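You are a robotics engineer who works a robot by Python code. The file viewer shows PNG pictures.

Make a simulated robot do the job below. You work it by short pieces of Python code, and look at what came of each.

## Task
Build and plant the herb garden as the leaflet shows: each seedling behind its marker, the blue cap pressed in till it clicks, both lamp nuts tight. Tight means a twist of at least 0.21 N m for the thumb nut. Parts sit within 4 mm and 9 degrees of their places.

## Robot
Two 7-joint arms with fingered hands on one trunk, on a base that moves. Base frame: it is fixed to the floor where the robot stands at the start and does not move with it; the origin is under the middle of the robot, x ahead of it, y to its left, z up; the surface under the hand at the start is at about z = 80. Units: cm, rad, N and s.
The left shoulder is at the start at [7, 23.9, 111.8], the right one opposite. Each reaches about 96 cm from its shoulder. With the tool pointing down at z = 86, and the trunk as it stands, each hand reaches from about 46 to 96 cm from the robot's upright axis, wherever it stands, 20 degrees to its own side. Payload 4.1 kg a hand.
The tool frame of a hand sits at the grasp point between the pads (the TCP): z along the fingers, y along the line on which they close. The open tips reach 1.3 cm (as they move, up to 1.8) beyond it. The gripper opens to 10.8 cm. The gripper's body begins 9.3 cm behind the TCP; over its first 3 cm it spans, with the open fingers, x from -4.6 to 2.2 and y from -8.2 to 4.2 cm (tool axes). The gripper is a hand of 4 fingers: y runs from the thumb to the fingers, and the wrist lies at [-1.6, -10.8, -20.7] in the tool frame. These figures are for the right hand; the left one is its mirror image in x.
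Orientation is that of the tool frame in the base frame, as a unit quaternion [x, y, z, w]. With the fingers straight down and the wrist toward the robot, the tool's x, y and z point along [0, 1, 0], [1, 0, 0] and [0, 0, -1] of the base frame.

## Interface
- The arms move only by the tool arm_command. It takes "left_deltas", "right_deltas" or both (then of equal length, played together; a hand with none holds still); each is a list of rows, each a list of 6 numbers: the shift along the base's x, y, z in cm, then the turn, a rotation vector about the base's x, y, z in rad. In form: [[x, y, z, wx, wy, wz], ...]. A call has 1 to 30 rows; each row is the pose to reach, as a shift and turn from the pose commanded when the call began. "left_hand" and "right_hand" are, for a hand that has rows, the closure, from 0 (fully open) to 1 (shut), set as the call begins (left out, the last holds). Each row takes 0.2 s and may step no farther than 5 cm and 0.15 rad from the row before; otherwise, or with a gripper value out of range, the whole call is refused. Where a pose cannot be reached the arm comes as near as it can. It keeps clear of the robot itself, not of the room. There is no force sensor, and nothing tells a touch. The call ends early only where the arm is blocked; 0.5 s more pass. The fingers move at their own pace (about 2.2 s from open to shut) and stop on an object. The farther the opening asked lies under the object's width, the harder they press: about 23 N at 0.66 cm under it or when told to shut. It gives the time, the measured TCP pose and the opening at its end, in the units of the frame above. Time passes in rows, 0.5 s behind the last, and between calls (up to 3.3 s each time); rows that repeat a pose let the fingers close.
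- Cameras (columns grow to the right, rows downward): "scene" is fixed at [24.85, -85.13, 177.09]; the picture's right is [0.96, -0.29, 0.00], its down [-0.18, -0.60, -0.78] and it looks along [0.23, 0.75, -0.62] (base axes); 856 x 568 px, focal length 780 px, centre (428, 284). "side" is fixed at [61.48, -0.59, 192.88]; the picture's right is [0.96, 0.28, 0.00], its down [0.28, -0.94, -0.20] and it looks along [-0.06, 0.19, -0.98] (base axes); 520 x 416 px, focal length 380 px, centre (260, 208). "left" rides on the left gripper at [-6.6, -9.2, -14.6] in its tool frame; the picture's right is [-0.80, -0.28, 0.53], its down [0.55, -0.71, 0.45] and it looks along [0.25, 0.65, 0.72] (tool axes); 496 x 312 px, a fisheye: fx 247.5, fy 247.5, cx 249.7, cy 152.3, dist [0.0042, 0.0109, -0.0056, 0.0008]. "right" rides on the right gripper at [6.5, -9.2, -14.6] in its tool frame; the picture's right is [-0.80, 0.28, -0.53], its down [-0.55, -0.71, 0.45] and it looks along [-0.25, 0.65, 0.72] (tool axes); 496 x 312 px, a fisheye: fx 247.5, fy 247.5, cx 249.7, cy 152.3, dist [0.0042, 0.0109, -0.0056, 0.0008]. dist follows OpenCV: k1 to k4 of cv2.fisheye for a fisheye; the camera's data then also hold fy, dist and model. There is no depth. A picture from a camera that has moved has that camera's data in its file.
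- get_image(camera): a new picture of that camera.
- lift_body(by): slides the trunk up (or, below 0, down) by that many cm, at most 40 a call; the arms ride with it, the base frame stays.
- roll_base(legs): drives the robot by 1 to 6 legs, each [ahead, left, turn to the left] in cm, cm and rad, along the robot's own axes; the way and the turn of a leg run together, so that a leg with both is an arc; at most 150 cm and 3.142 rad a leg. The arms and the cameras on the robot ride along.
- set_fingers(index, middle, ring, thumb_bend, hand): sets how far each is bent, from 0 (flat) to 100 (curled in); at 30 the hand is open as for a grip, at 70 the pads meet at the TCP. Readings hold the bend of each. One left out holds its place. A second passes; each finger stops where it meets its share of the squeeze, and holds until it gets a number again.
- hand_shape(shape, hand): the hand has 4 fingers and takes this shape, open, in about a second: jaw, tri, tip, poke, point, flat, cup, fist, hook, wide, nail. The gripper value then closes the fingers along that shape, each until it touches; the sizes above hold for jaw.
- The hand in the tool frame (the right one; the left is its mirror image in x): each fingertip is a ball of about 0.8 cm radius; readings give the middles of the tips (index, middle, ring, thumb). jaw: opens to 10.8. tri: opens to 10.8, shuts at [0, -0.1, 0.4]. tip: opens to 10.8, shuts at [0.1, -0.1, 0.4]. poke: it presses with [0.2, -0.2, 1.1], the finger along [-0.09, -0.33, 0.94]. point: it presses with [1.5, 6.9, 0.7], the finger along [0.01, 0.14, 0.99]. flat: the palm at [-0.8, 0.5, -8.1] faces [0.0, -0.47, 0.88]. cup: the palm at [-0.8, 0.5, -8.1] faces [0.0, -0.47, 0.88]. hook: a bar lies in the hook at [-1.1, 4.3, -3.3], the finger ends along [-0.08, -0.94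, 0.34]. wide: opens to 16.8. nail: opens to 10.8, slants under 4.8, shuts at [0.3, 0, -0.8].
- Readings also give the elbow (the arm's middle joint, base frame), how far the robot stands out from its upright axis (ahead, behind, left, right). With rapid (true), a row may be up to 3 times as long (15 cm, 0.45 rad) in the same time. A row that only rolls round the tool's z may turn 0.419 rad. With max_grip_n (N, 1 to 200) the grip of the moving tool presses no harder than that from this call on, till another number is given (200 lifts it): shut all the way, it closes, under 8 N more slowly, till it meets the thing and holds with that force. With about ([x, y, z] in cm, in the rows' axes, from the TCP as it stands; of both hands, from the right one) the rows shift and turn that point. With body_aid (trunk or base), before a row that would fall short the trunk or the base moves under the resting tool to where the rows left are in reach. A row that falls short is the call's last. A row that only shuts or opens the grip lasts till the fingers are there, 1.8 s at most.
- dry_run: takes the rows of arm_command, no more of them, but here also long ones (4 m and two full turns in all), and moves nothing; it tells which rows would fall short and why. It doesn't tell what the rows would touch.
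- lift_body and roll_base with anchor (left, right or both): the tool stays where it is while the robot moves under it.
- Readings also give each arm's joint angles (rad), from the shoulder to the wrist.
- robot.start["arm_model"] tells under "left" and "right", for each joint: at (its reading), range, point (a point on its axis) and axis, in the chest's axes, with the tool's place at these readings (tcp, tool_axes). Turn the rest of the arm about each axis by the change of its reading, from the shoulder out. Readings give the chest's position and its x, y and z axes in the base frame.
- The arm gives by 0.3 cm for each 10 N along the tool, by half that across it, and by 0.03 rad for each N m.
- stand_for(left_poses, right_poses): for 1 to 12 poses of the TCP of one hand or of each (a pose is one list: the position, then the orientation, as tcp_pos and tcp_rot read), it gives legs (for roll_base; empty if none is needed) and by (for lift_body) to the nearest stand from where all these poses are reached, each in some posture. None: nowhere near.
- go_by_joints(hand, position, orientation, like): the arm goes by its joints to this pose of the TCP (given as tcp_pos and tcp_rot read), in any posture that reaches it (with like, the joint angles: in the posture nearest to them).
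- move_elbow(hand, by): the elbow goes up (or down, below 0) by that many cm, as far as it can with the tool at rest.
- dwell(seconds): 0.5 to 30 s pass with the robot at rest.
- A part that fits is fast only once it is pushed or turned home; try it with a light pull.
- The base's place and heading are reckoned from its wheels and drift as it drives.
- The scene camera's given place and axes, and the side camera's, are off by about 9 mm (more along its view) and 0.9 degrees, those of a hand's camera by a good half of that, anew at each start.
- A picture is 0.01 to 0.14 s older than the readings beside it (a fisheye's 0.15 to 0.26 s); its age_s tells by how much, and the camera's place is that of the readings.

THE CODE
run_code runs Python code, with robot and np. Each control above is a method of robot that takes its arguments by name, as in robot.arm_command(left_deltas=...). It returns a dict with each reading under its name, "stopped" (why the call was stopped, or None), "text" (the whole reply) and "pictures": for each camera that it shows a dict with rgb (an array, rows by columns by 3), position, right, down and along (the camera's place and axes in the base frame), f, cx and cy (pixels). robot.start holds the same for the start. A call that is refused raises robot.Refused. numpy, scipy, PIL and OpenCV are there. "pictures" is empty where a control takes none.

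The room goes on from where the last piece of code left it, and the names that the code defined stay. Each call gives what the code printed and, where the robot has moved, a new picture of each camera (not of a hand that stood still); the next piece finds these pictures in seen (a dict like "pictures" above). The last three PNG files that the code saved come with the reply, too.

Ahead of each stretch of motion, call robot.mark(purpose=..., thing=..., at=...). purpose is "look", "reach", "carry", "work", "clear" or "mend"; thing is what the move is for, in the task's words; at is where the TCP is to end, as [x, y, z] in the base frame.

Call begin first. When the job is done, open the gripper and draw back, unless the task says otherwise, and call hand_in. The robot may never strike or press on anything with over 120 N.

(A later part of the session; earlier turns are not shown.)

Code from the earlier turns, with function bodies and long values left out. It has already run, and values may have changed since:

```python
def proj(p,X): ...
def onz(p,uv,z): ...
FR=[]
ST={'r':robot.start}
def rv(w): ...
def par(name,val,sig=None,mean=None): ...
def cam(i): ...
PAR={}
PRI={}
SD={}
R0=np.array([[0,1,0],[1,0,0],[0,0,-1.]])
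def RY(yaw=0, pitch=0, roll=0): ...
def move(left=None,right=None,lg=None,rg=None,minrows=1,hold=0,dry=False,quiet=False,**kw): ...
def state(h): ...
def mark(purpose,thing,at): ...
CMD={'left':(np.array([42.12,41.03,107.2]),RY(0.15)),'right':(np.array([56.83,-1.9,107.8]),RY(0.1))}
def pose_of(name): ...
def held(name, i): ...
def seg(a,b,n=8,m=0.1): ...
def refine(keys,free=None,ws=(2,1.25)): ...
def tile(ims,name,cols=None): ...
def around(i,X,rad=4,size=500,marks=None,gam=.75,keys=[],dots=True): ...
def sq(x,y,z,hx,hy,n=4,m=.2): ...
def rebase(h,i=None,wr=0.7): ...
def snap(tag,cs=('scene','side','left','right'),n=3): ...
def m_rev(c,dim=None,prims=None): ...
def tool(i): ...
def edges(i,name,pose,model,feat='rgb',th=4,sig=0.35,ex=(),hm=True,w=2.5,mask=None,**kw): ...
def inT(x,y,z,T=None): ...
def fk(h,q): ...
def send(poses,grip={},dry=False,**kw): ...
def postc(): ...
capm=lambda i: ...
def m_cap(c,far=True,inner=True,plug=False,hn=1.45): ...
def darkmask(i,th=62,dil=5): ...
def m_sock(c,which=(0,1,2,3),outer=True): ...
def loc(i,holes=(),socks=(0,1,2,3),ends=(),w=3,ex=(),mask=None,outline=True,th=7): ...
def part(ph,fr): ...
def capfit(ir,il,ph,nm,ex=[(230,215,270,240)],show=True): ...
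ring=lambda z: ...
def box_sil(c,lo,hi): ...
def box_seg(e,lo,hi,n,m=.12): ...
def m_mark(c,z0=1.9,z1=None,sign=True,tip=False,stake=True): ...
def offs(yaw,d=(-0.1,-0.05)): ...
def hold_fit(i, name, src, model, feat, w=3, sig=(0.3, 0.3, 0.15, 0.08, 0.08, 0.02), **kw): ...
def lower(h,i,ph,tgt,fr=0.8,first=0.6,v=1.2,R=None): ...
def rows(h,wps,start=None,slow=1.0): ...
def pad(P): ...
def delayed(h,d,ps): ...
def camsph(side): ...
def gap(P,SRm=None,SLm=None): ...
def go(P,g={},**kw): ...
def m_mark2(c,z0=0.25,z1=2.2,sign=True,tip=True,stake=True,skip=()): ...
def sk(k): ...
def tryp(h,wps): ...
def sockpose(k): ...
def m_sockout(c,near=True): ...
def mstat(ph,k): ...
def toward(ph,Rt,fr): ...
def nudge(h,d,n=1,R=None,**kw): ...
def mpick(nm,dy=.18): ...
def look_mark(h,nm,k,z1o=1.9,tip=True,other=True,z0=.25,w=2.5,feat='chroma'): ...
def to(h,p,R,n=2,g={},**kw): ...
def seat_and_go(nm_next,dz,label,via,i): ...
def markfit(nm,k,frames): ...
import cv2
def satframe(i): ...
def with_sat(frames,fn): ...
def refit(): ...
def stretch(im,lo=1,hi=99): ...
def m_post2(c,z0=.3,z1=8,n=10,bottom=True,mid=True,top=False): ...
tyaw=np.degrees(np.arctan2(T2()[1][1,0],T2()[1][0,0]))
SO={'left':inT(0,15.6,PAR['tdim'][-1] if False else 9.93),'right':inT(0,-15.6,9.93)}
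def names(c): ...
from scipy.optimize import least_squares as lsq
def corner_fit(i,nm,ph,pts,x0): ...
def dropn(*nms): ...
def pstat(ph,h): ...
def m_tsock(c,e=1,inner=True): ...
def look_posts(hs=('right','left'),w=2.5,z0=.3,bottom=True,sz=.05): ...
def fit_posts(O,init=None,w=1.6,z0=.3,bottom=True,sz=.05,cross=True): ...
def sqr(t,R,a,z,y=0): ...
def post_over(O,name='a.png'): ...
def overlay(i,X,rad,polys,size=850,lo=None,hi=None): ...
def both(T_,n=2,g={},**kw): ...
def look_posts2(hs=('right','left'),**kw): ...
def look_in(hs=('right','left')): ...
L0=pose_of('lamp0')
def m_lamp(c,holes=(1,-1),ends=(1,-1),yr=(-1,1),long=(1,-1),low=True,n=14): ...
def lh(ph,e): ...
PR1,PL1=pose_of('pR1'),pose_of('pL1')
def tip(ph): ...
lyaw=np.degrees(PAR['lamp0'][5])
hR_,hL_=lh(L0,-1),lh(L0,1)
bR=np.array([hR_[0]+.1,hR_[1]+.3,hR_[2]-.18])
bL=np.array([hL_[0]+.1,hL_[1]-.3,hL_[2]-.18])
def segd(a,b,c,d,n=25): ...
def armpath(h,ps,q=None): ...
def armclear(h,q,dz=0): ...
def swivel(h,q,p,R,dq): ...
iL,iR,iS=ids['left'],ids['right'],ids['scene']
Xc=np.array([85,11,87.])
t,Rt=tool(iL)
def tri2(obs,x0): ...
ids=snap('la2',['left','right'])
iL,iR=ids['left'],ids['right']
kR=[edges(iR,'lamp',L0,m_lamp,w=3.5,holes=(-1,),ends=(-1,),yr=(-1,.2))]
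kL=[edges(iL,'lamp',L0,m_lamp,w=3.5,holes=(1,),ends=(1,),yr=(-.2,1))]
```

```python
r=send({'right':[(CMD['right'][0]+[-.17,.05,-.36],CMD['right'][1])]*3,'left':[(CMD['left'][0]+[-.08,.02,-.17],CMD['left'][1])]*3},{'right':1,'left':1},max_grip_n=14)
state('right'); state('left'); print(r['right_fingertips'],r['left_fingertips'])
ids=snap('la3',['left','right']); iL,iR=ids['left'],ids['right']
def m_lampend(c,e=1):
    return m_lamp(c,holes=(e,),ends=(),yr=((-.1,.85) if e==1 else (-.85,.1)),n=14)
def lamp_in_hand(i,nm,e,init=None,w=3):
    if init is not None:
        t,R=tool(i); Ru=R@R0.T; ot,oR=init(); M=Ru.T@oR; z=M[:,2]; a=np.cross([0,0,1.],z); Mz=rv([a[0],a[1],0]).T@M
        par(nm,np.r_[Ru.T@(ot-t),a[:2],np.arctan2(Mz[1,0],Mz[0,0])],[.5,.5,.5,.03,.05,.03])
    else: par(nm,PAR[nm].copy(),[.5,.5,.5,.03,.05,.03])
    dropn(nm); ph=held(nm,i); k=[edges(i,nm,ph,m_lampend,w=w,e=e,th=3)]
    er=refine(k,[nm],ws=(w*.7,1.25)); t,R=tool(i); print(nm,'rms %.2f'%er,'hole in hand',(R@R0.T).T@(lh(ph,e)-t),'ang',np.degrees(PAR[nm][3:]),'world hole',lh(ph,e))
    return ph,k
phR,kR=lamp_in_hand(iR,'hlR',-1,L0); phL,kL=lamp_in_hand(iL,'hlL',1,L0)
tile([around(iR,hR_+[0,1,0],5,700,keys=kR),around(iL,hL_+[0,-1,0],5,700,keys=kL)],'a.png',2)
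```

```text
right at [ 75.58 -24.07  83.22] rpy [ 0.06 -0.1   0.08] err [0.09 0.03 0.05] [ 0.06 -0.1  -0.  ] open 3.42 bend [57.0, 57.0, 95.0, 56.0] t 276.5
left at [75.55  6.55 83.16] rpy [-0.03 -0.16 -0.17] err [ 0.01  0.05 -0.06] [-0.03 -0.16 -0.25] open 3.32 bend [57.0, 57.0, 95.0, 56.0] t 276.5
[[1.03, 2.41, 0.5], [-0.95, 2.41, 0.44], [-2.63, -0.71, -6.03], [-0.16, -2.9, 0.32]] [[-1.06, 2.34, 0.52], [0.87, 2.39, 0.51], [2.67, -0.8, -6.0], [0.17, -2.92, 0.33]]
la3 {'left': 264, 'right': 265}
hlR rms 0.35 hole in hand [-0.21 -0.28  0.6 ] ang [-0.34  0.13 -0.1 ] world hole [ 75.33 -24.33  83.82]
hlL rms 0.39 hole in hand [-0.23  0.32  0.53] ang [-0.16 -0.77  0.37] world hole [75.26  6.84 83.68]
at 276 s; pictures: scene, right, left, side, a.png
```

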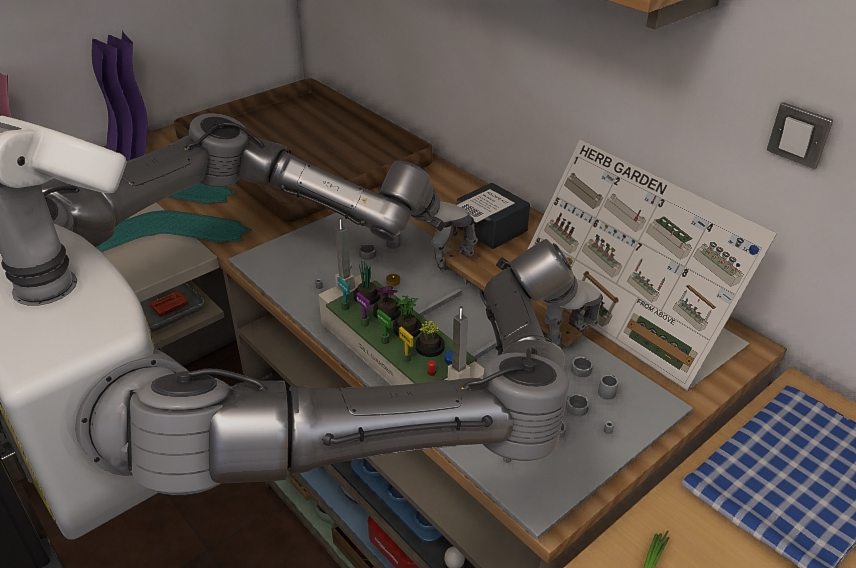

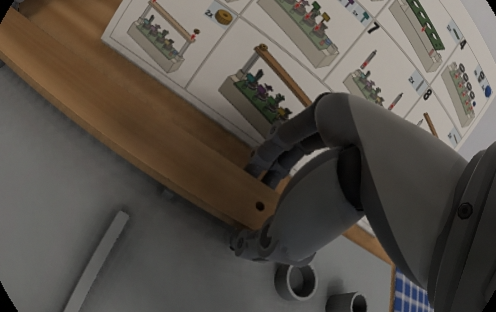

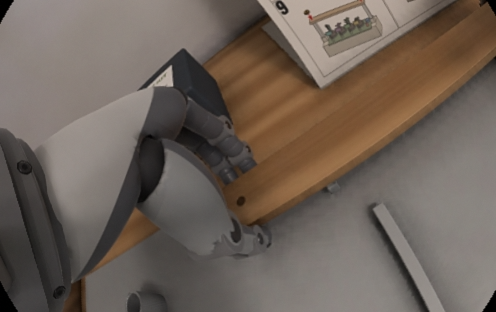

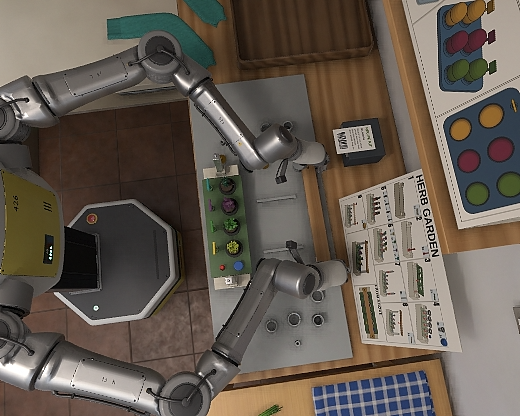

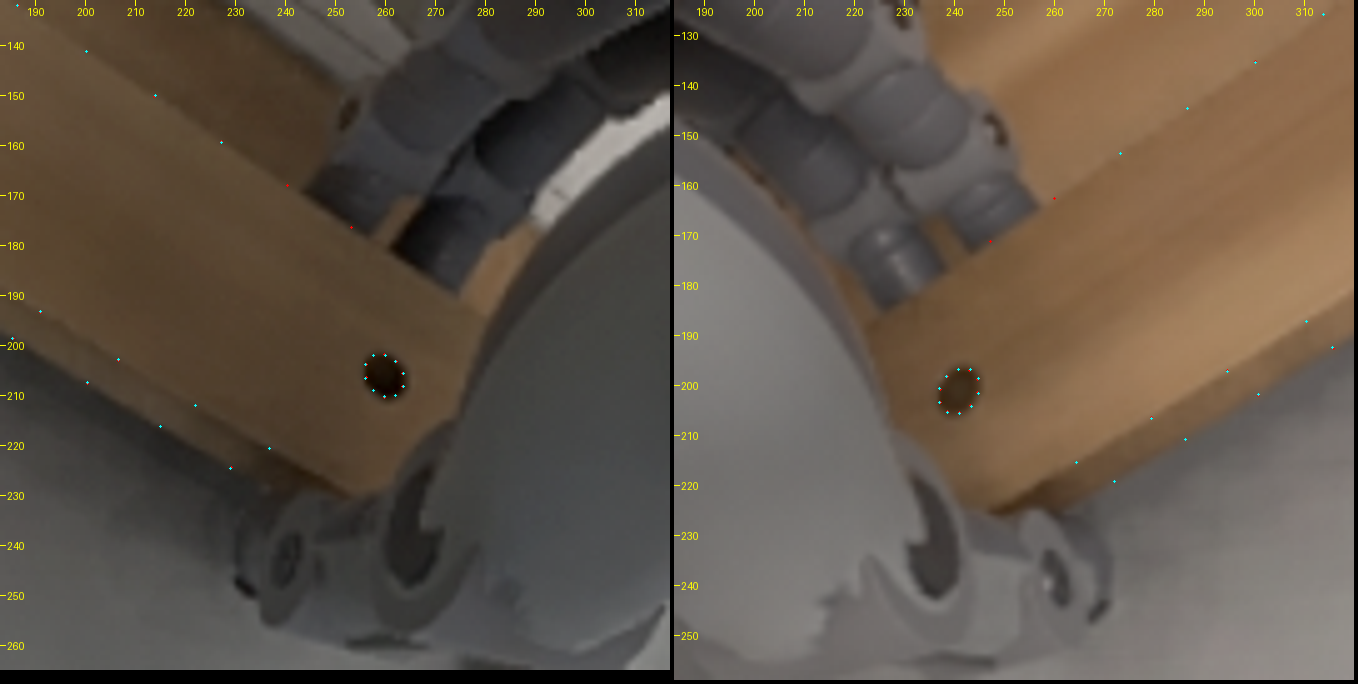

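```python
def bar_rows(c0,y0,wps):
    # rigid path of the bar's middle; wps: (point, yaw deg, speed, blend)
    save=CMD['right']; ps=rows('right',wps,start=(c0,RY(y0))); P={}
    for h in('right','left'):
        p,R=CMD[h]; P[h]=[(c+Rb@RY(y0).T@(p-c0),Rb@RY(y0).T@R) for c,Rb in ps]
    return P
hRw,hLw=lh(phR,-1),lh(phL,1); c0=(hRw+hLw)/2; y0=np.degrees(np.arctan2(-(hLw-hRw)[0],(hLw-hRw)[1])); print(c0,y0)
TIP={'right':np.array([49.04,-23.8,103.25]),'left':np.array([49.36,7.35,103.17])}
cT=(TIP['right']+TIP['left'])/2; yT=np.degrees(np.arctan2(-(TIP['left']-TIP['right'])[0],(TIP['left']-TIP['right'])[1])); print(cT,yT)
cH=cT+[0,0,1.13+.9]
P=bar_rows(c0,y0,[(c0+[0,0,3.5],y0,1.2,1.0),(np.array([70,-8.6,100.]),y0,3.2,3.5),(cH+[7,0,2.0],yT,3.2,2.5),(cH+[.5,0,1.7],yT,2.2,.8),(cH,yT,.9,0)])
print(len(P['right'])); print(np.round([p for p,_ in P['right']],1))
for h in P:
    qs=armpath(h,P[h]); print(h,min(armclear(h,q)[0].min() for q in qs))
```

```text
[75.3  -8.75 83.75] 0.1303225496387366
[ 49.2   -8.23 103.21] -0.5885715737211336
19
[[ 75.5 -24.1  83.9]
 [ 75.5 -24.1  85. ]
 [ 75.5 -24.1  86.3]
 [ 75.  -24.1  87.8]
 [ 74.2 -24.1  89.8]
 [ 73.  -24.   92.7]
 [ 71.8 -24.   95.5]
 [ 70.5 -24.   98.1]
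 [ 68.5 -23.9 100.1]
 [ 66.  -23.8 101.6]
 [ 63.3 -23.8 103. ]
 [ 60.5 -23.7 104.4]
 [ 58.  -23.6 105.7]
 [ 55.7 -23.6 106.4]
 [ 53.4 -23.6 106.5]
 [ 51.3 -23.6 106.4]
 [ 49.8 -23.6 106.2]
 [ 49.4 -23.6 105.3]
 [ 49.2 -23.6 104.7]]
right 2.6
left 2.4
at 276 s; pictures: none, as the robot has not moved
```

```python
mark('carry','wooden lamp bar onto the studs',P['right'][-1][0])
go(P)
def look_bar(w=3):
    ids=snap('bar',['scene','side','left','right']); iL,iR,iS=ids['left'],ids['right'],ids['scene']
    kdR=loc(iR,socks=(),ends=(-1,),mask=barmask(iR)); kdL=loc(iL,socks=(),ends=(1,),mask=barmask(iL))
    phR,kR=lamp_in_hand(iR,'hlR',-1,w=w); phL,kL=lamp_in_hand(iL,'hlL',1,w=w)
    return dict(iL=iL,iR=iR,iS=iS,iT=ids['side'],phR=phR,phL=phL,kR=kR,kL=kL,kdR=kdR,kdL=kdL)
def barmask(i):
    im=FR[i]['rgb'].astype(float); m=(im[...,0]>1.25*im[...,2]+6)&(im[...,0]>im[...,1]*1.12)&(im[...,0]>60)
    m=cv2.morphologyEx(m.astype('u1'),cv2.MORPH_OPEN,np.ones((7,7),'u1')); m=cv2.dilate(m,np.ones((5,5),'u1'))>0
    return m|darkmask(i)
B=look_bar()
print(ST['r']['right_fingertips'],ST['r']['left_fingertips'])
tile([around(B['iR'],TIP['right']+[0,1,-3],8,800,keys=B['kR']+B['kdR']),around(B['iL'],TIP['left']+[0,-1,-3],8,800,keys=B['kL']+B['kdL'])],'a.png',2)
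```

```text
19 rows
right at [ 49.3  -23.39 104.91] rpy [-0.13 -0.22 -0.74] err [0.09 0.19 0.25] [-0.13 -0.22 -0.11] open 3.53 bend [58.0, 58.0, 100.0, 56.0] t 280.8
left at [ 49.63   7.11 104.61] rpy [ 0.29  0.19 -0.49] err [-0.    0.09 -0.1 ] [0.29 0.19 0.15] open 3.32 bend [58.0, 58.0, 100.0, 56.0] t 280.8
bar {'scene': 266, 'side': 267, 'left': 268, 'right': 269}
loc 269 right rms 0.94 tool [ 49.25 -23.41 104.89] corr [ 0.02 -0.02  0.06] sd [0.04 0.04 0.05]
loc 268 left rms 0.49 tool [ 49.72   7.12 104.67] corr [0.13 0.03 0.02] sd [0.04 0.03 0.06]
hlR rms 0.56 hole in hand [-0.22 -0.32  0.6 ] ang [-0.28  0.74  0.25] world hole [ 49.02 -23.72 105.49]
hlL rms 0.79 hole in hand [-0.36  0.31  0.59] ang [-0.7   0.19 -0.07] world hole [ 49.36   7.43 105.26]
[[0.94, 2.37, 0.32], [-0.95, 2.41, 0.44], [-2.69, -0.44, -7.1], [-0.17, -2.64, 0.3]] [[-1.06, 2.34, 0.52], [1.05, 2.35, 0.32], [2.7, -0.39, -7.11], [0.17, -2.69, 0.3]]
at 281 s; pictures: scene, right, left, side, a.png
```

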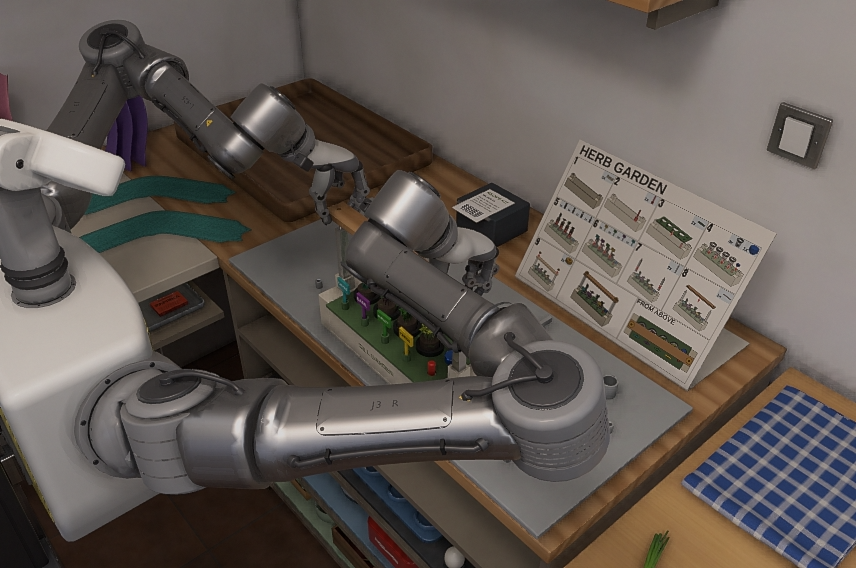

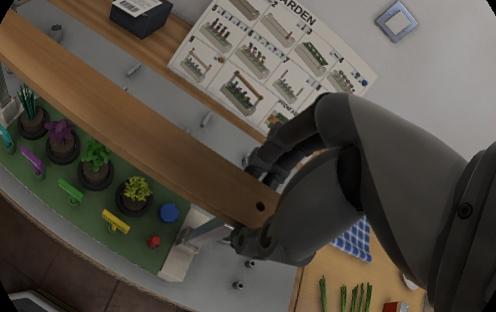

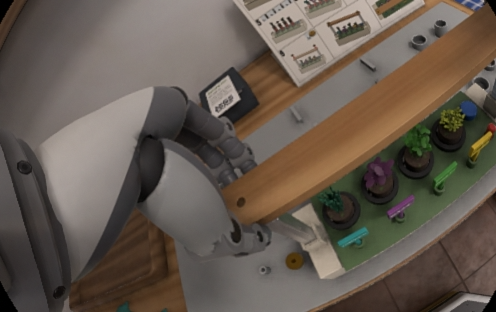

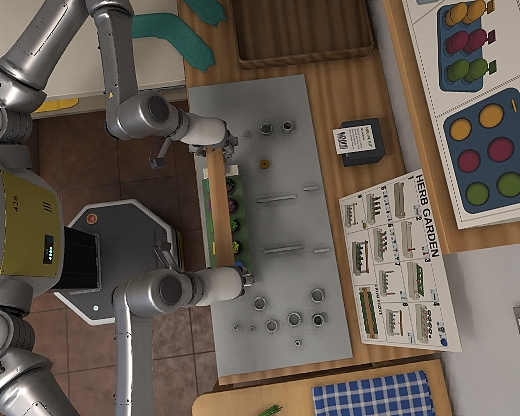

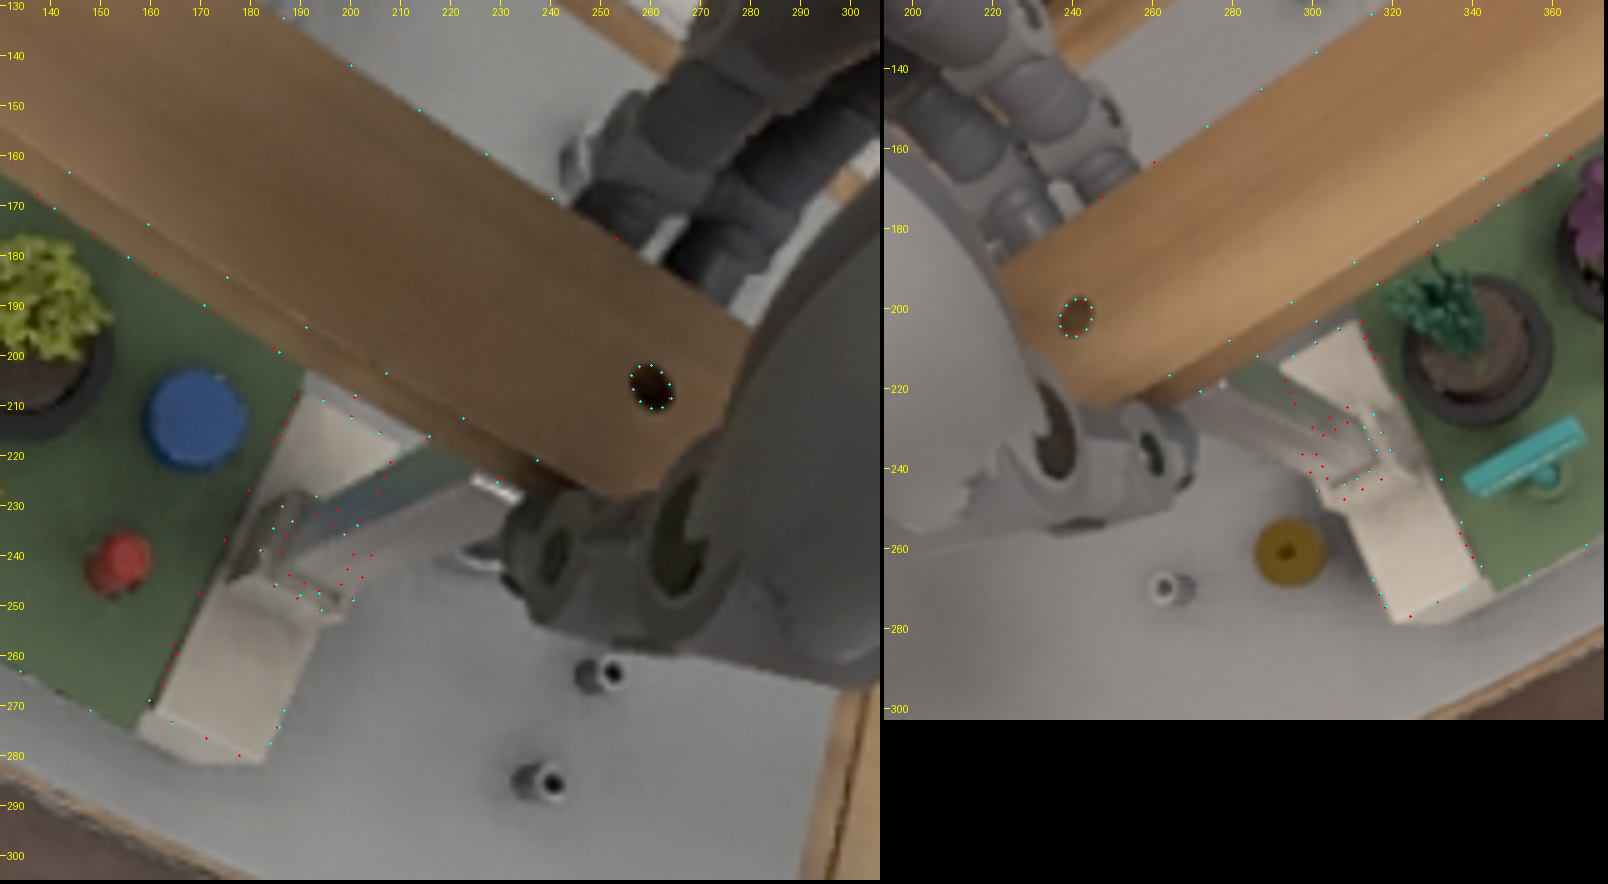

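```python
print(PAR['qdim'],PRI['qdim'])
par('q2',np.array([0.78,13.0,0.29,15.0]),[.03,.2,.04,.2])
def m_post3(c,z0=3.3,z1=12.7,top=True,stud=True,n=10,mid=True,edges_top=None):
    a0=.78; C=[(1,1),(-1,1),(-1,-1),(1,-1)]; an=np.array([np.arctan2(y*a0-c[1],x*a0-c[0]) for x,y in C]); m=np.arctan2(-c[1],-c[0]); an=(an-m+np.pi)%(2*np.pi)-np.pi
    sil=[C[an.argmin()],C[an.argmax()]]; sx,sy=np.sign(c[0]),np.sign(c[1])
    if mid and min(abs(c[0]),abs(c[1]))>a0+2: sil.append((sx,sy))
    fs,_=m_rev(c,'q2',lambda d:[('side',d[1]+.8,d[2],d[3]-.25,d[2],4),('far',d[3]-.03,d[2]-.03,4,1.2)])
    def f():
        a,Hb,rs,Ht=PAR['q2']; o=[seg((x*a,y*a,z0),(x*a,y*a,z1),n,.04) for x,y in sil] if z1>z0 else []
        if top is True: o+=sq(0,0,Hb,a,a,4,.12)
        if stud: o+=fs()
        return o
    return f,['q2']
dropn('pR1','pL1')
for nm,e in(('pR1',-1),('pL1',1)):
    v=np.r_[inT(0,e*15.6,7.04),np.degrees(0),0,np.radians(tyaw)]; v[3:5]=[-.0026,0]; PAR[nm][:]=v; par(nm,v.copy(),[.05,.05,.03,.006,.006,.03])
iL,iR,iS,iT=B['iL'],B['iR'],B['iS'],B['iT']
kp=[edges(257,'pR1',PR1,m_post3,w=2.5,hm=False),edges(256,'pL1',PL1,m_post3,w=2.5,hm=False),edges(254,'pL1',PL1,m_post3,w=1.5,z0=4.5,stud=False),edges(256,'pR1',PR1,m_post3,w=1.5,top=False,mid=False),edges(257,'pL1',PL1,m_post3,w=1.5,z1=9,top=False,stud=False),
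    edges(258,'pL1',PL1,m_post3,w=1.5,z0=4.5,stud=False),edges(258,'pR1',PR1,m_post3,w=1.5,z0=6,stud=False),edges(259,'pR1',PR1,m_post3,w=1.3,z0=20,stud=False,sig=.25),edges(259,'pL1',PL1,m_post3,w=1.3,stud=False,mid=False,sig=.25),
    edges(iR,'pR1',PR1,m_post3,w=2.5,z1=11,top=False,stud=False,mask=barmask(iR)&~darkmask(iR),th=3),edges(iL,'pL1',PL1,m_post3,w=2.5,z1=11,top=False,stud=False,mask=barmask(iL)&~darkmask(iL),th=3)]
hRw,hLw=lh(B['phR'],-1),lh(B['phL'],1); dv=hLw-hRw
par('bar1',np.r_[(hRw+hLw)/2,np.arctan2(dv[2],dv[1]),0,np.arctan2(-dv[0],dv[1])],[.3,.3,.3,.02,.02,.02]); B1=pose_of('bar1'); dropn('hlR','hlL')
kb=[edges(iR,'bar1',B1,m_lamp,w=2.5,holes=(-1,),ends=(),yr=(-.85,.5),n=20,th=3),edges(iL,'bar1',B1,m_lamp,w=2.5,holes=(1,),ends=(),yr=(-.5,.85),n=20,th=3),edges(iT,'bar1',B1,m_lamp,w=1.5,holes=(),ends=(),yr=(-.7,.8),n=30,low=False,sig=.3)]
fr=['f%d'%q for q in(256,257,iL,iR)]
print(refine(kp+kb+B['kdR']+B['kdL'],fr+['bar1','pR1','pL1','q2'],ws=(2,1.25)))
def tip(ph): t,R=ph(); return t+R@np.array([0,0,PAR['q2'][3]])
def barstat(ph):
    t,R=ph(); print('bar tilt',np.degrees(R[:2,2]))
    for h,e,pp_ in(('right',-1,PR1),('left',1,PL1)):
        hb=lh(ph,e)-R[:,2]*1.13; print(h,'hole bottom - tip',hb-tip(pp_),'tip',tip(pp_),'tip-socket',tip(pp_)-SO[h])
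barstat(B1); print(PAR['q2'],SD['bar1'],[PAR[f_][:3] for f_ in fr])
tile([around(iR,TIP['right']+[0,.5,-2],5,600,keys=kp+kb),around(iL,TIP['left']+[0,-.5,-2],5,600,keys=kp+kb),around(iT,np.array([49,-8,104.]),15,600,keys=kb),around(259,TIP['right'],3.5,600,keys=kp),around(259,TIP['left'],3.5,600,keys=kp),around(iS,TIP['left'],6,600,keys=kp)],'a.png',3)
```

```text
[ 0.78 12.79  0.3  14.77] (array([ 0.78, 12.7 ,  0.3 , 14.6 ]), array([0.1 , 0.5 , 0.05, 0.5 ]))
1.0258920219366625
bar tilt [0.4  0.33]
right hole bottom - tip [0.06 0.03 1.02] tip [ 48.96 -23.78 103.32] tip-socket [-0.05  0.08 12.23]
left hole bottom - tip [-0.07  0.1   0.93] tip [ 49.34   7.37 103.22] tip-socket [ 0.04  0.03 12.21]
[ 0.77 13.1   0.29 15.11] [0.01 0.02 0.03 0.   0.   0.  ] [array([-0.1 , -0.03, -0.27]), array([ 0.03, -0.05, -0.38]), array([0.07, 0.08, 0.01]), array([ 0.01, -0.01,  0.05])]
at 281 s; pictures: a.png
```

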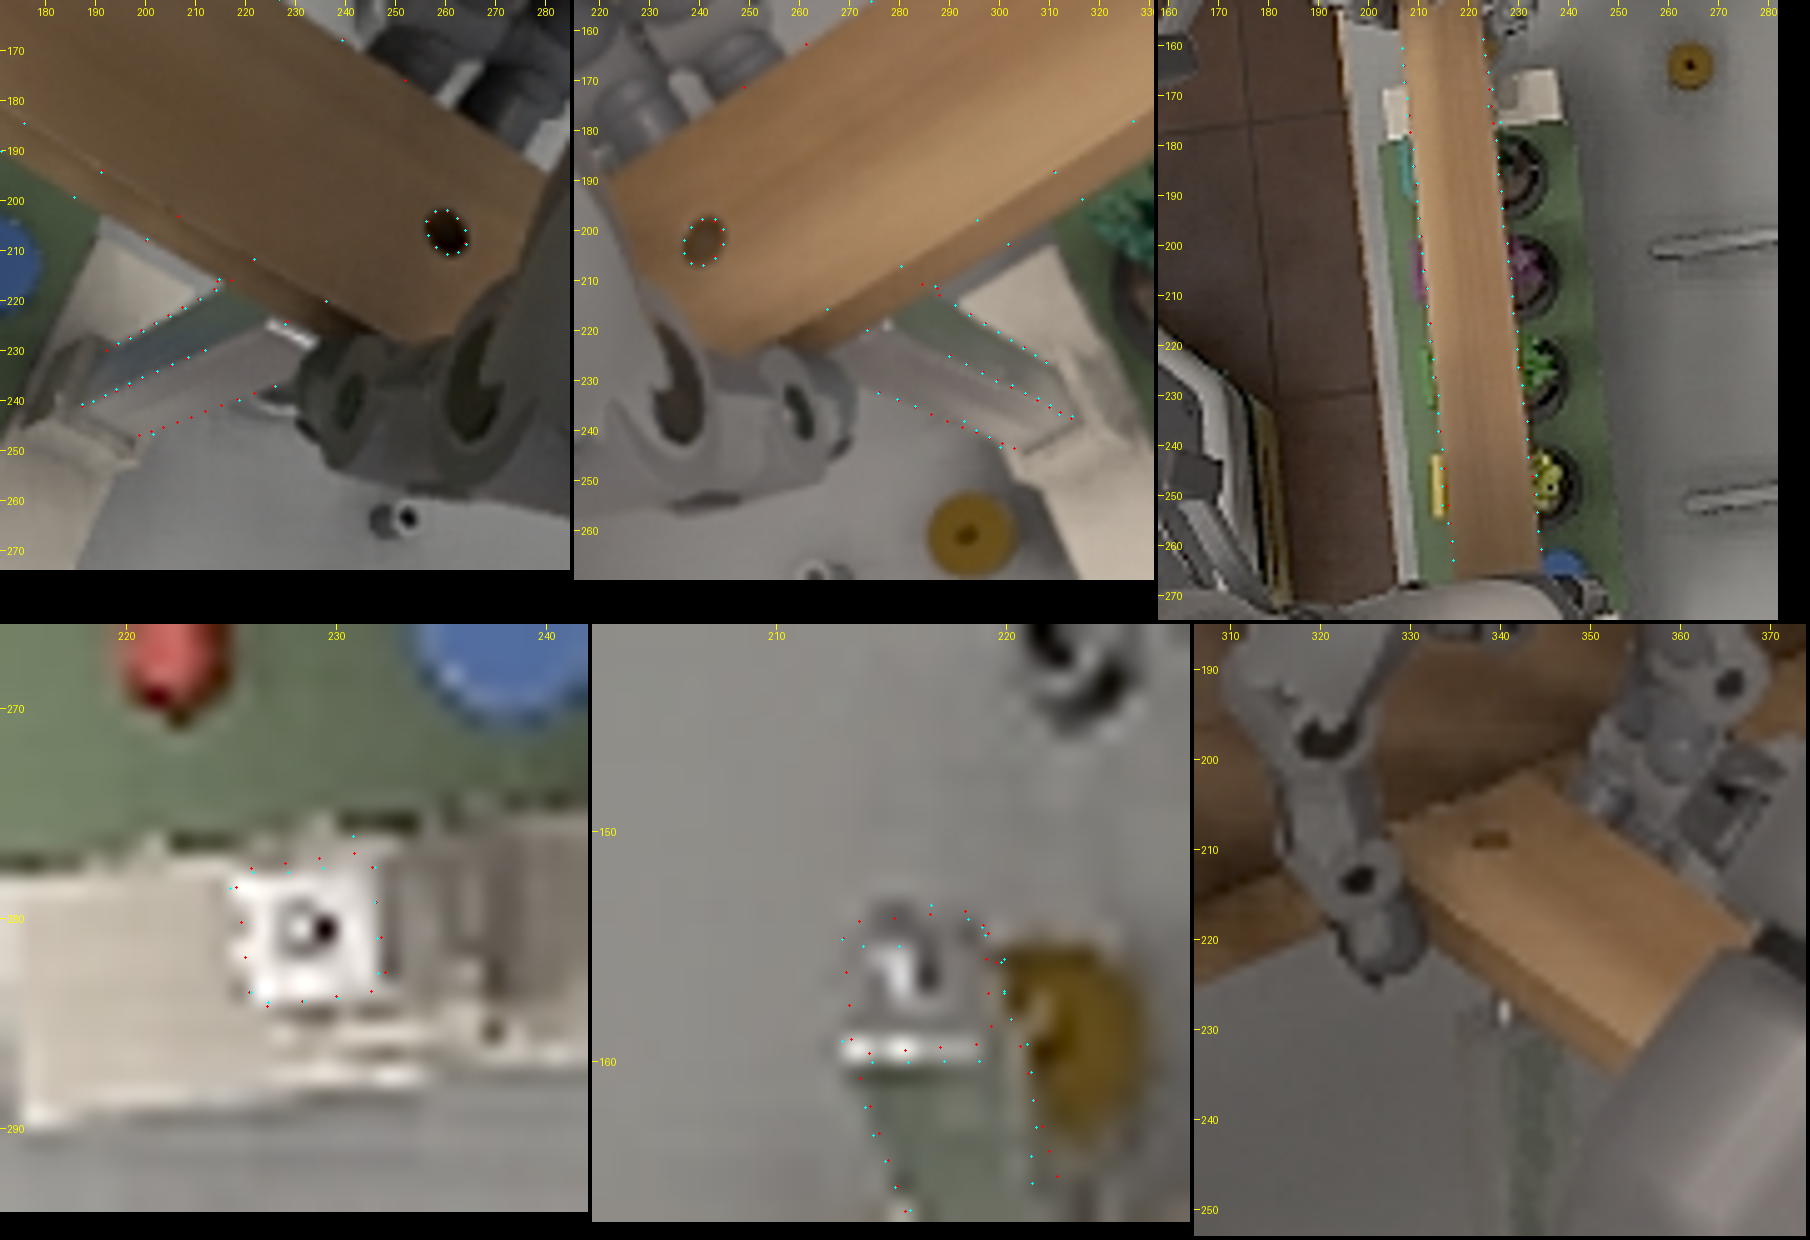

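```python
print(proj(cam(iS),lh(B1,1)))
def bar_move(dR,dL,n=2,hold=0):
    P={h:[(CMD[h][0]+np.array(d_)*(k+1)/n,CMD[h][1]) for k in range(n)] for h,d_ in(('right',dR),('left',dL))}
    for h in P: P[h]+= [P[h][-1]]*hold
    send(P); state('right'); state('left')
def look_bar2(prev,shift,w=2.5,free_posts=False):
    global NB
    ids=snap('bar',['scene','side','left','right']); iL,iR,iS,iT=ids['left'],ids['right'],ids['scene'],ids['side']
    kd=loc(iR,socks=(),ends=(-1,),mask=barmask(iR))+loc(iL,socks=(),ends=(1,),mask=barmask(iL))
    nm='bar%d'%iR; v=PAR[prev].copy(); v[:3]+=shift; par(nm,v,[.3,.3,.3,.02,.02,.02]); ph=pose_of(nm)
    kp=[edges(q,n_,p_,m_post3,w=2,z1=10,top=False,stud=False,mask=barmask(q)&~darkmask(q),th=3) for q,n_,p_ in((iR,'pR1',PR1),(iL,'pL1',PL1))]
    refine(kp+kd,['f%d'%iR,'f%d'%iL])
    kb=[edges(iR,nm,ph,m_lamp,w=5,holes=(-1,),ends=(),yr=(-.85,.5),n=20,th=3),edges(iL,nm,ph,m_lamp,w=5,holes=(1,),ends=(),yr=(-.5,.85),n=20,th=3),edges(iT,nm,ph,m_lamp,w=1.5,holes=(),ends=(),yr=(-.7,.8),n=30,low=False,sig=.3),edges(iS,nm,ph,m_lamp,w=1.5,holes=(1,),ends=(1,),yr=(.6,1),n=8,sig=.5)]
    refine(kb,[nm],ws=(3,2))
    print(refine(kp+kb+kd,['f%d'%iR,'f%d'%iL,nm],ws=(1.5,1.25))); barstat(ph)
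    for h,q,e in(('right',iR,-1),('left',iL,1)): t,R=tool(q); print(h,'hole in hand',(R@R0.T).T@(lh(ph,e)-t))
    tile([around(iR,TIP['right']+[0,.5,-1],4.5,600,keys=kp+kb),around(iL,TIP['left']+[0,-.5,-1],4.5,600,keys=kp+kb),around(iS,TIP['left'],5,600,keys=kb)],'a.png',3)
    return nm,ph,iR,iL
mark('carry','wooden lamp bar onto the studs',CMD['right'][0]-[0,0,3])
bar_move([-.06,-.06,-.75],[.07,-.07,-.66])
bn,BP,iR,iL=look_bar2('bar1',[0,-.06,-.7])
```

```text
[338.95 208.73]
right at [ 49.03 -23.53 104.02] rpy [-0.03 -0.16 -0.74] err [-0.12  0.12  0.11] [-0.03 -0.16 -0.11] open 3.45 bend [57.0, 58.0, 100.0, 56.0] t 281.7
left at [ 49.59   7.04 104.01] rpy [ 0.22  0.28 -0.49] err [-0.12  0.09 -0.04] [0.23 0.28 0.15] open 3.32 bend [58.0, 58.0, 100.0, 56.0] t 281.7
bar {'scene': 270, 'side': 271, 'left': 272, 'right': 273}
loc 273 right rms 0.91 tool [ 49.16 -23.56 104.03] corr [ 0.07 -0.08  0.  ] sd [0.04 0.04 0.07]
loc 272 left rms 0.77 tool [ 49.7    7.04 104.04] corr [0.1  0.03 0.06] sd [0.04 0.03 0.07]
0.9257602136252497
bar tilt [0.5  0.02]
right hole bottom - tip [-0.03 -0.07  0.16] tip [ 48.96 -23.78 103.32] tip-socket [-0.05  0.08 12.23]
left hole bottom - tip [-0.04  0.01  0.24] tip [ 49.34   7.37 103.22] tip-socket [ 0.04  0.03 12.21]
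right hole in hand [-0.2  -0.31  0.58]
left hole in hand [-0.37  0.31  0.59]
at 282 s; pictures: scene, right, left, side, a.png
```

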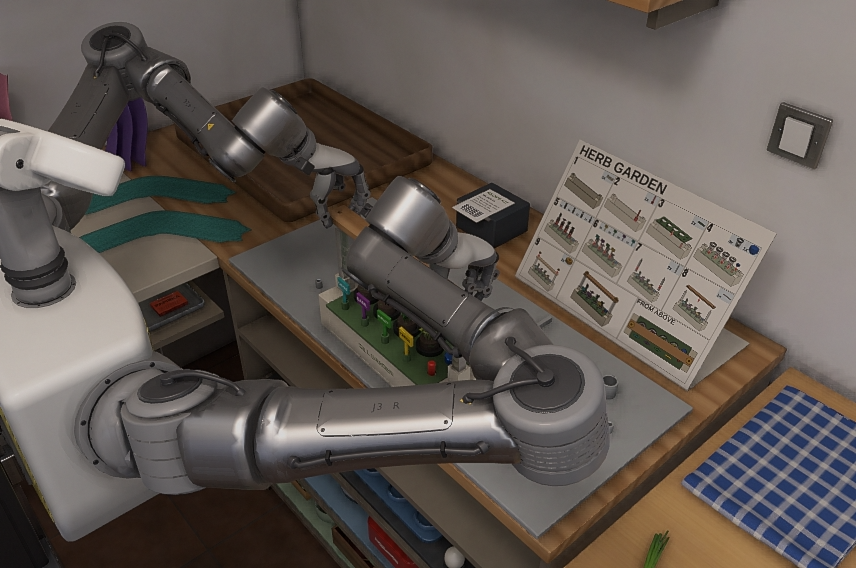

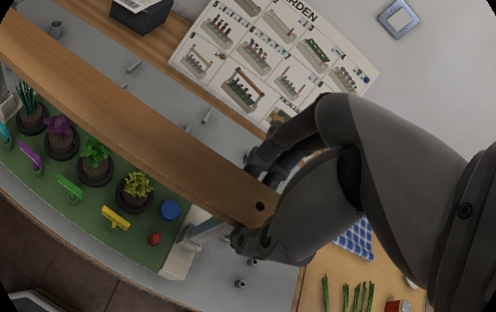

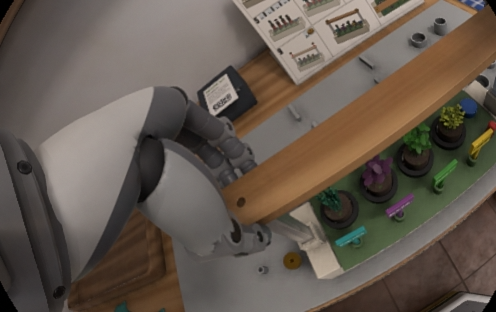

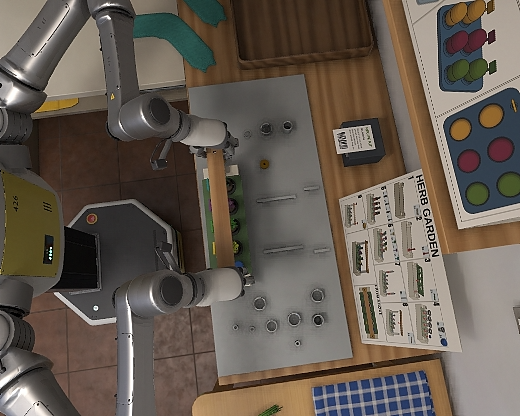

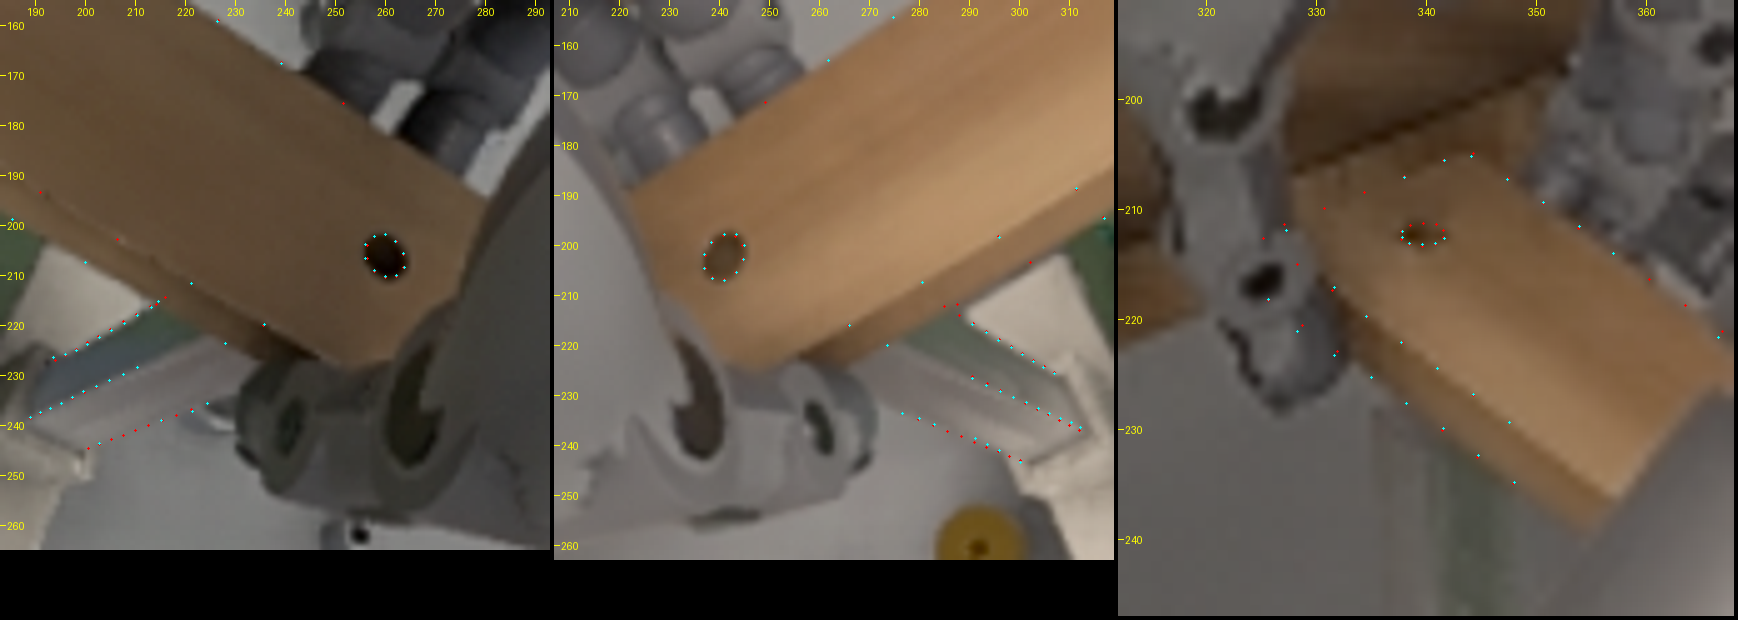

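```python
P={h:[(CMD[h][0]+np.array([.035,.035,-z]),CMD[h][1]) for z in zz] for h,zz in(('right',(.08,.3,.55)),('left',(.12,.38,.62)))}
send(P); state('right'); state('left')
bn,BP,iR,iL=look_bar2(bn,[0.03,.03,-.5])
```

```text
right at [ 49.18 -23.53 103.54] rpy [-0.03 -0.16 -0.74] err [0.   0.08 0.18] [-0.03 -0.16 -0.11] open 3.46 bend [57.0, 58.0, 100.0, 56.0] t 282.8
left at [ 49.64   6.88 103.28] rpy [ 0.22  0.28 -0.49] err [-0.1  -0.09 -0.15] [0.23 0.28 0.15] open 3.34 bend [58.0, 58.0, 100.0, 56.0] t 282.8
bar {'scene': 274, 'side': 275, 'left': 276, 'right': 277}
loc 277 right rms 1.02 tool [ 49.19 -23.52 103.58] corr [ 0.01 -0.01  0.03] sd [0.03 0.03 0.05]
loc 276 left rms 0.80 tool [ 49.73   7.01 103.39] corr [0.1  0.04 0.09] sd [0.03 0.03 0.07]
0.8372483980185849
bar tilt [0.31 0.23]
right hole bottom - tip [ 0.04 -0.08 -0.41] tip [ 48.96 -23.78 103.32] tip-socket [-0.05  0.08 12.23]
left hole bottom - tip [-0.   -0.   -0.44] tip [ 49.34   7.37 103.22] tip-socket [ 0.04  0.03 12.21]
right hole in hand [-0.17 -0.34  0.52]
left hole in hand [-0.37  0.33  0.58]
at 283 s; pictures: scene, right, left, side, a.png
```

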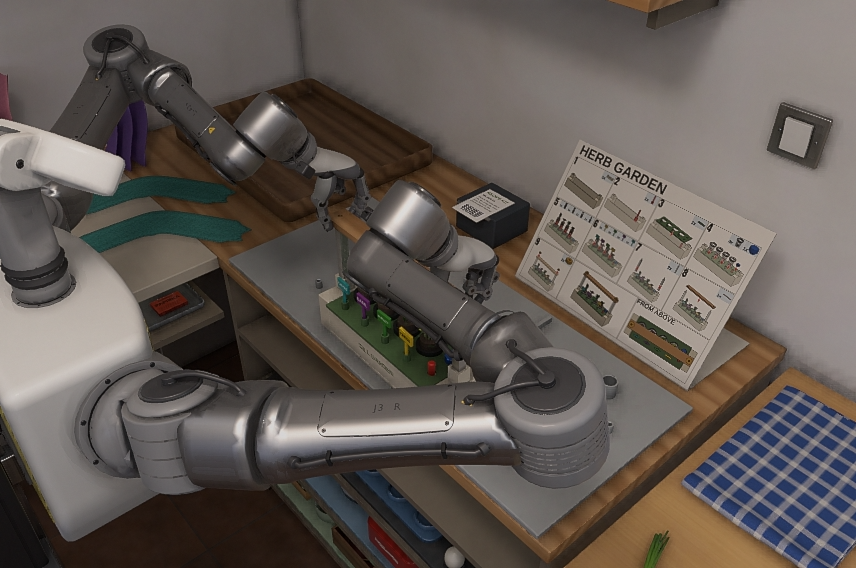

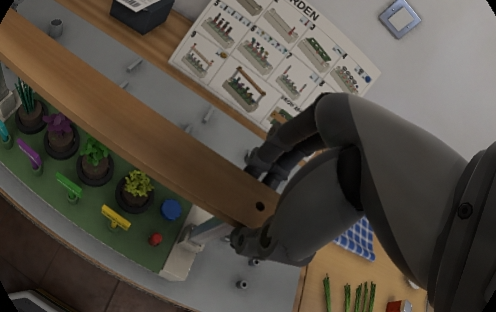

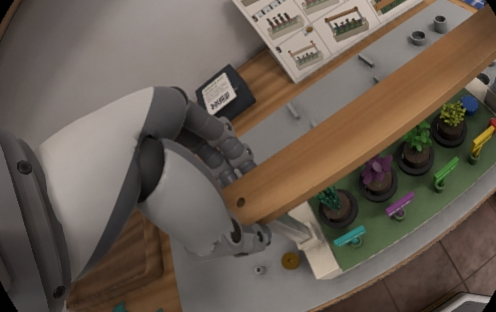

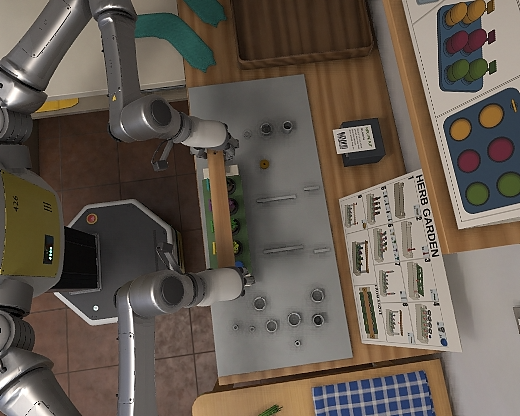

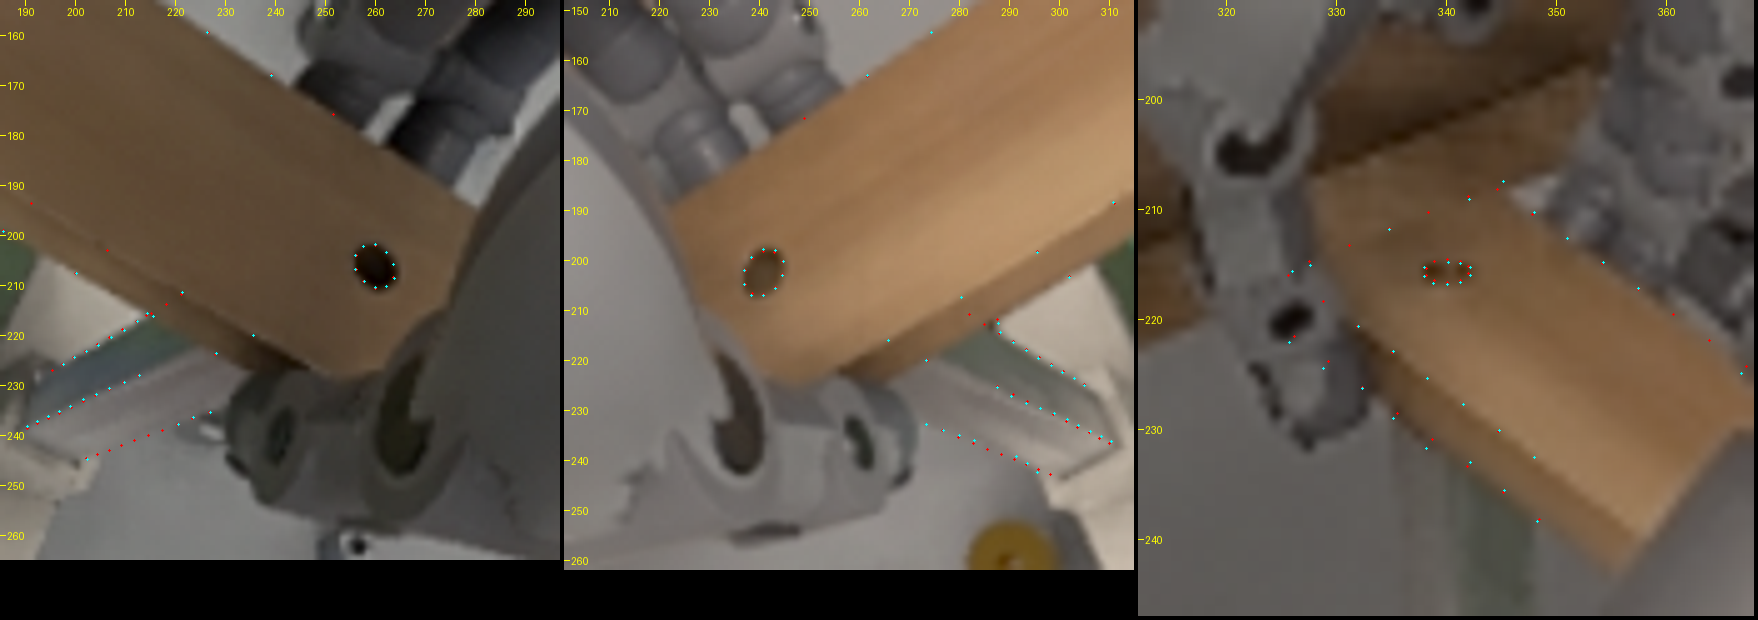

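```python
bar_move([-.02,.03,-.72],[0,.03,-.72],n=2)
bn,BP,iR,iL=look_bar2(bn,[0,.03,-.7])
```

```text
right at [ 49.16 -23.44 102.81] rpy [-0.13 -0.22 -0.74] err [-0.01  0.14  0.17] [-0.13 -0.22 -0.11] open 3.46 bend [57.0, 58.0, 100.0, 56.0] t 283.7
left at [ 49.48   7.03 102.62] rpy [ 0.22  0.28 -0.49] err [-0.26  0.02 -0.09] [0.23 0.28 0.15] open 3.34 bend [58.0, 58.0, 100.0, 56.0] t 283.7
bar {'scene': 278, 'side': 279, 'left': 280, 'right': 281}
loc 281 right rms 1.17 tool [ 49.13 -23.42 102.82] corr [0.05 0.01 0.02] sd [0.03 0.03 0.06]
loc 280 left rms 1.06 tool [ 49.69   7.1  102.69] corr [0.22 0.05 0.1 ] sd [0.03 0.03 0.08]
0.9642693107616576
bar tilt [0.71 0.05]
right hole bottom - tip [-0.06 -0.06 -1.17] tip [ 48.96 -23.78 103.32] tip-socket [-0.05  0.08 12.23]
left hole bottom - tip [-0.09  0.02 -1.11] tip [ 49.34   7.37 103.22] tip-socket [ 0.04  0.03 12.21]
right hole in hand [-0.2  -0.46  0.53]
left hole in hand [-0.41  0.29  0.66]
at 284 s; pictures: scene, right, left, side, a.png
```

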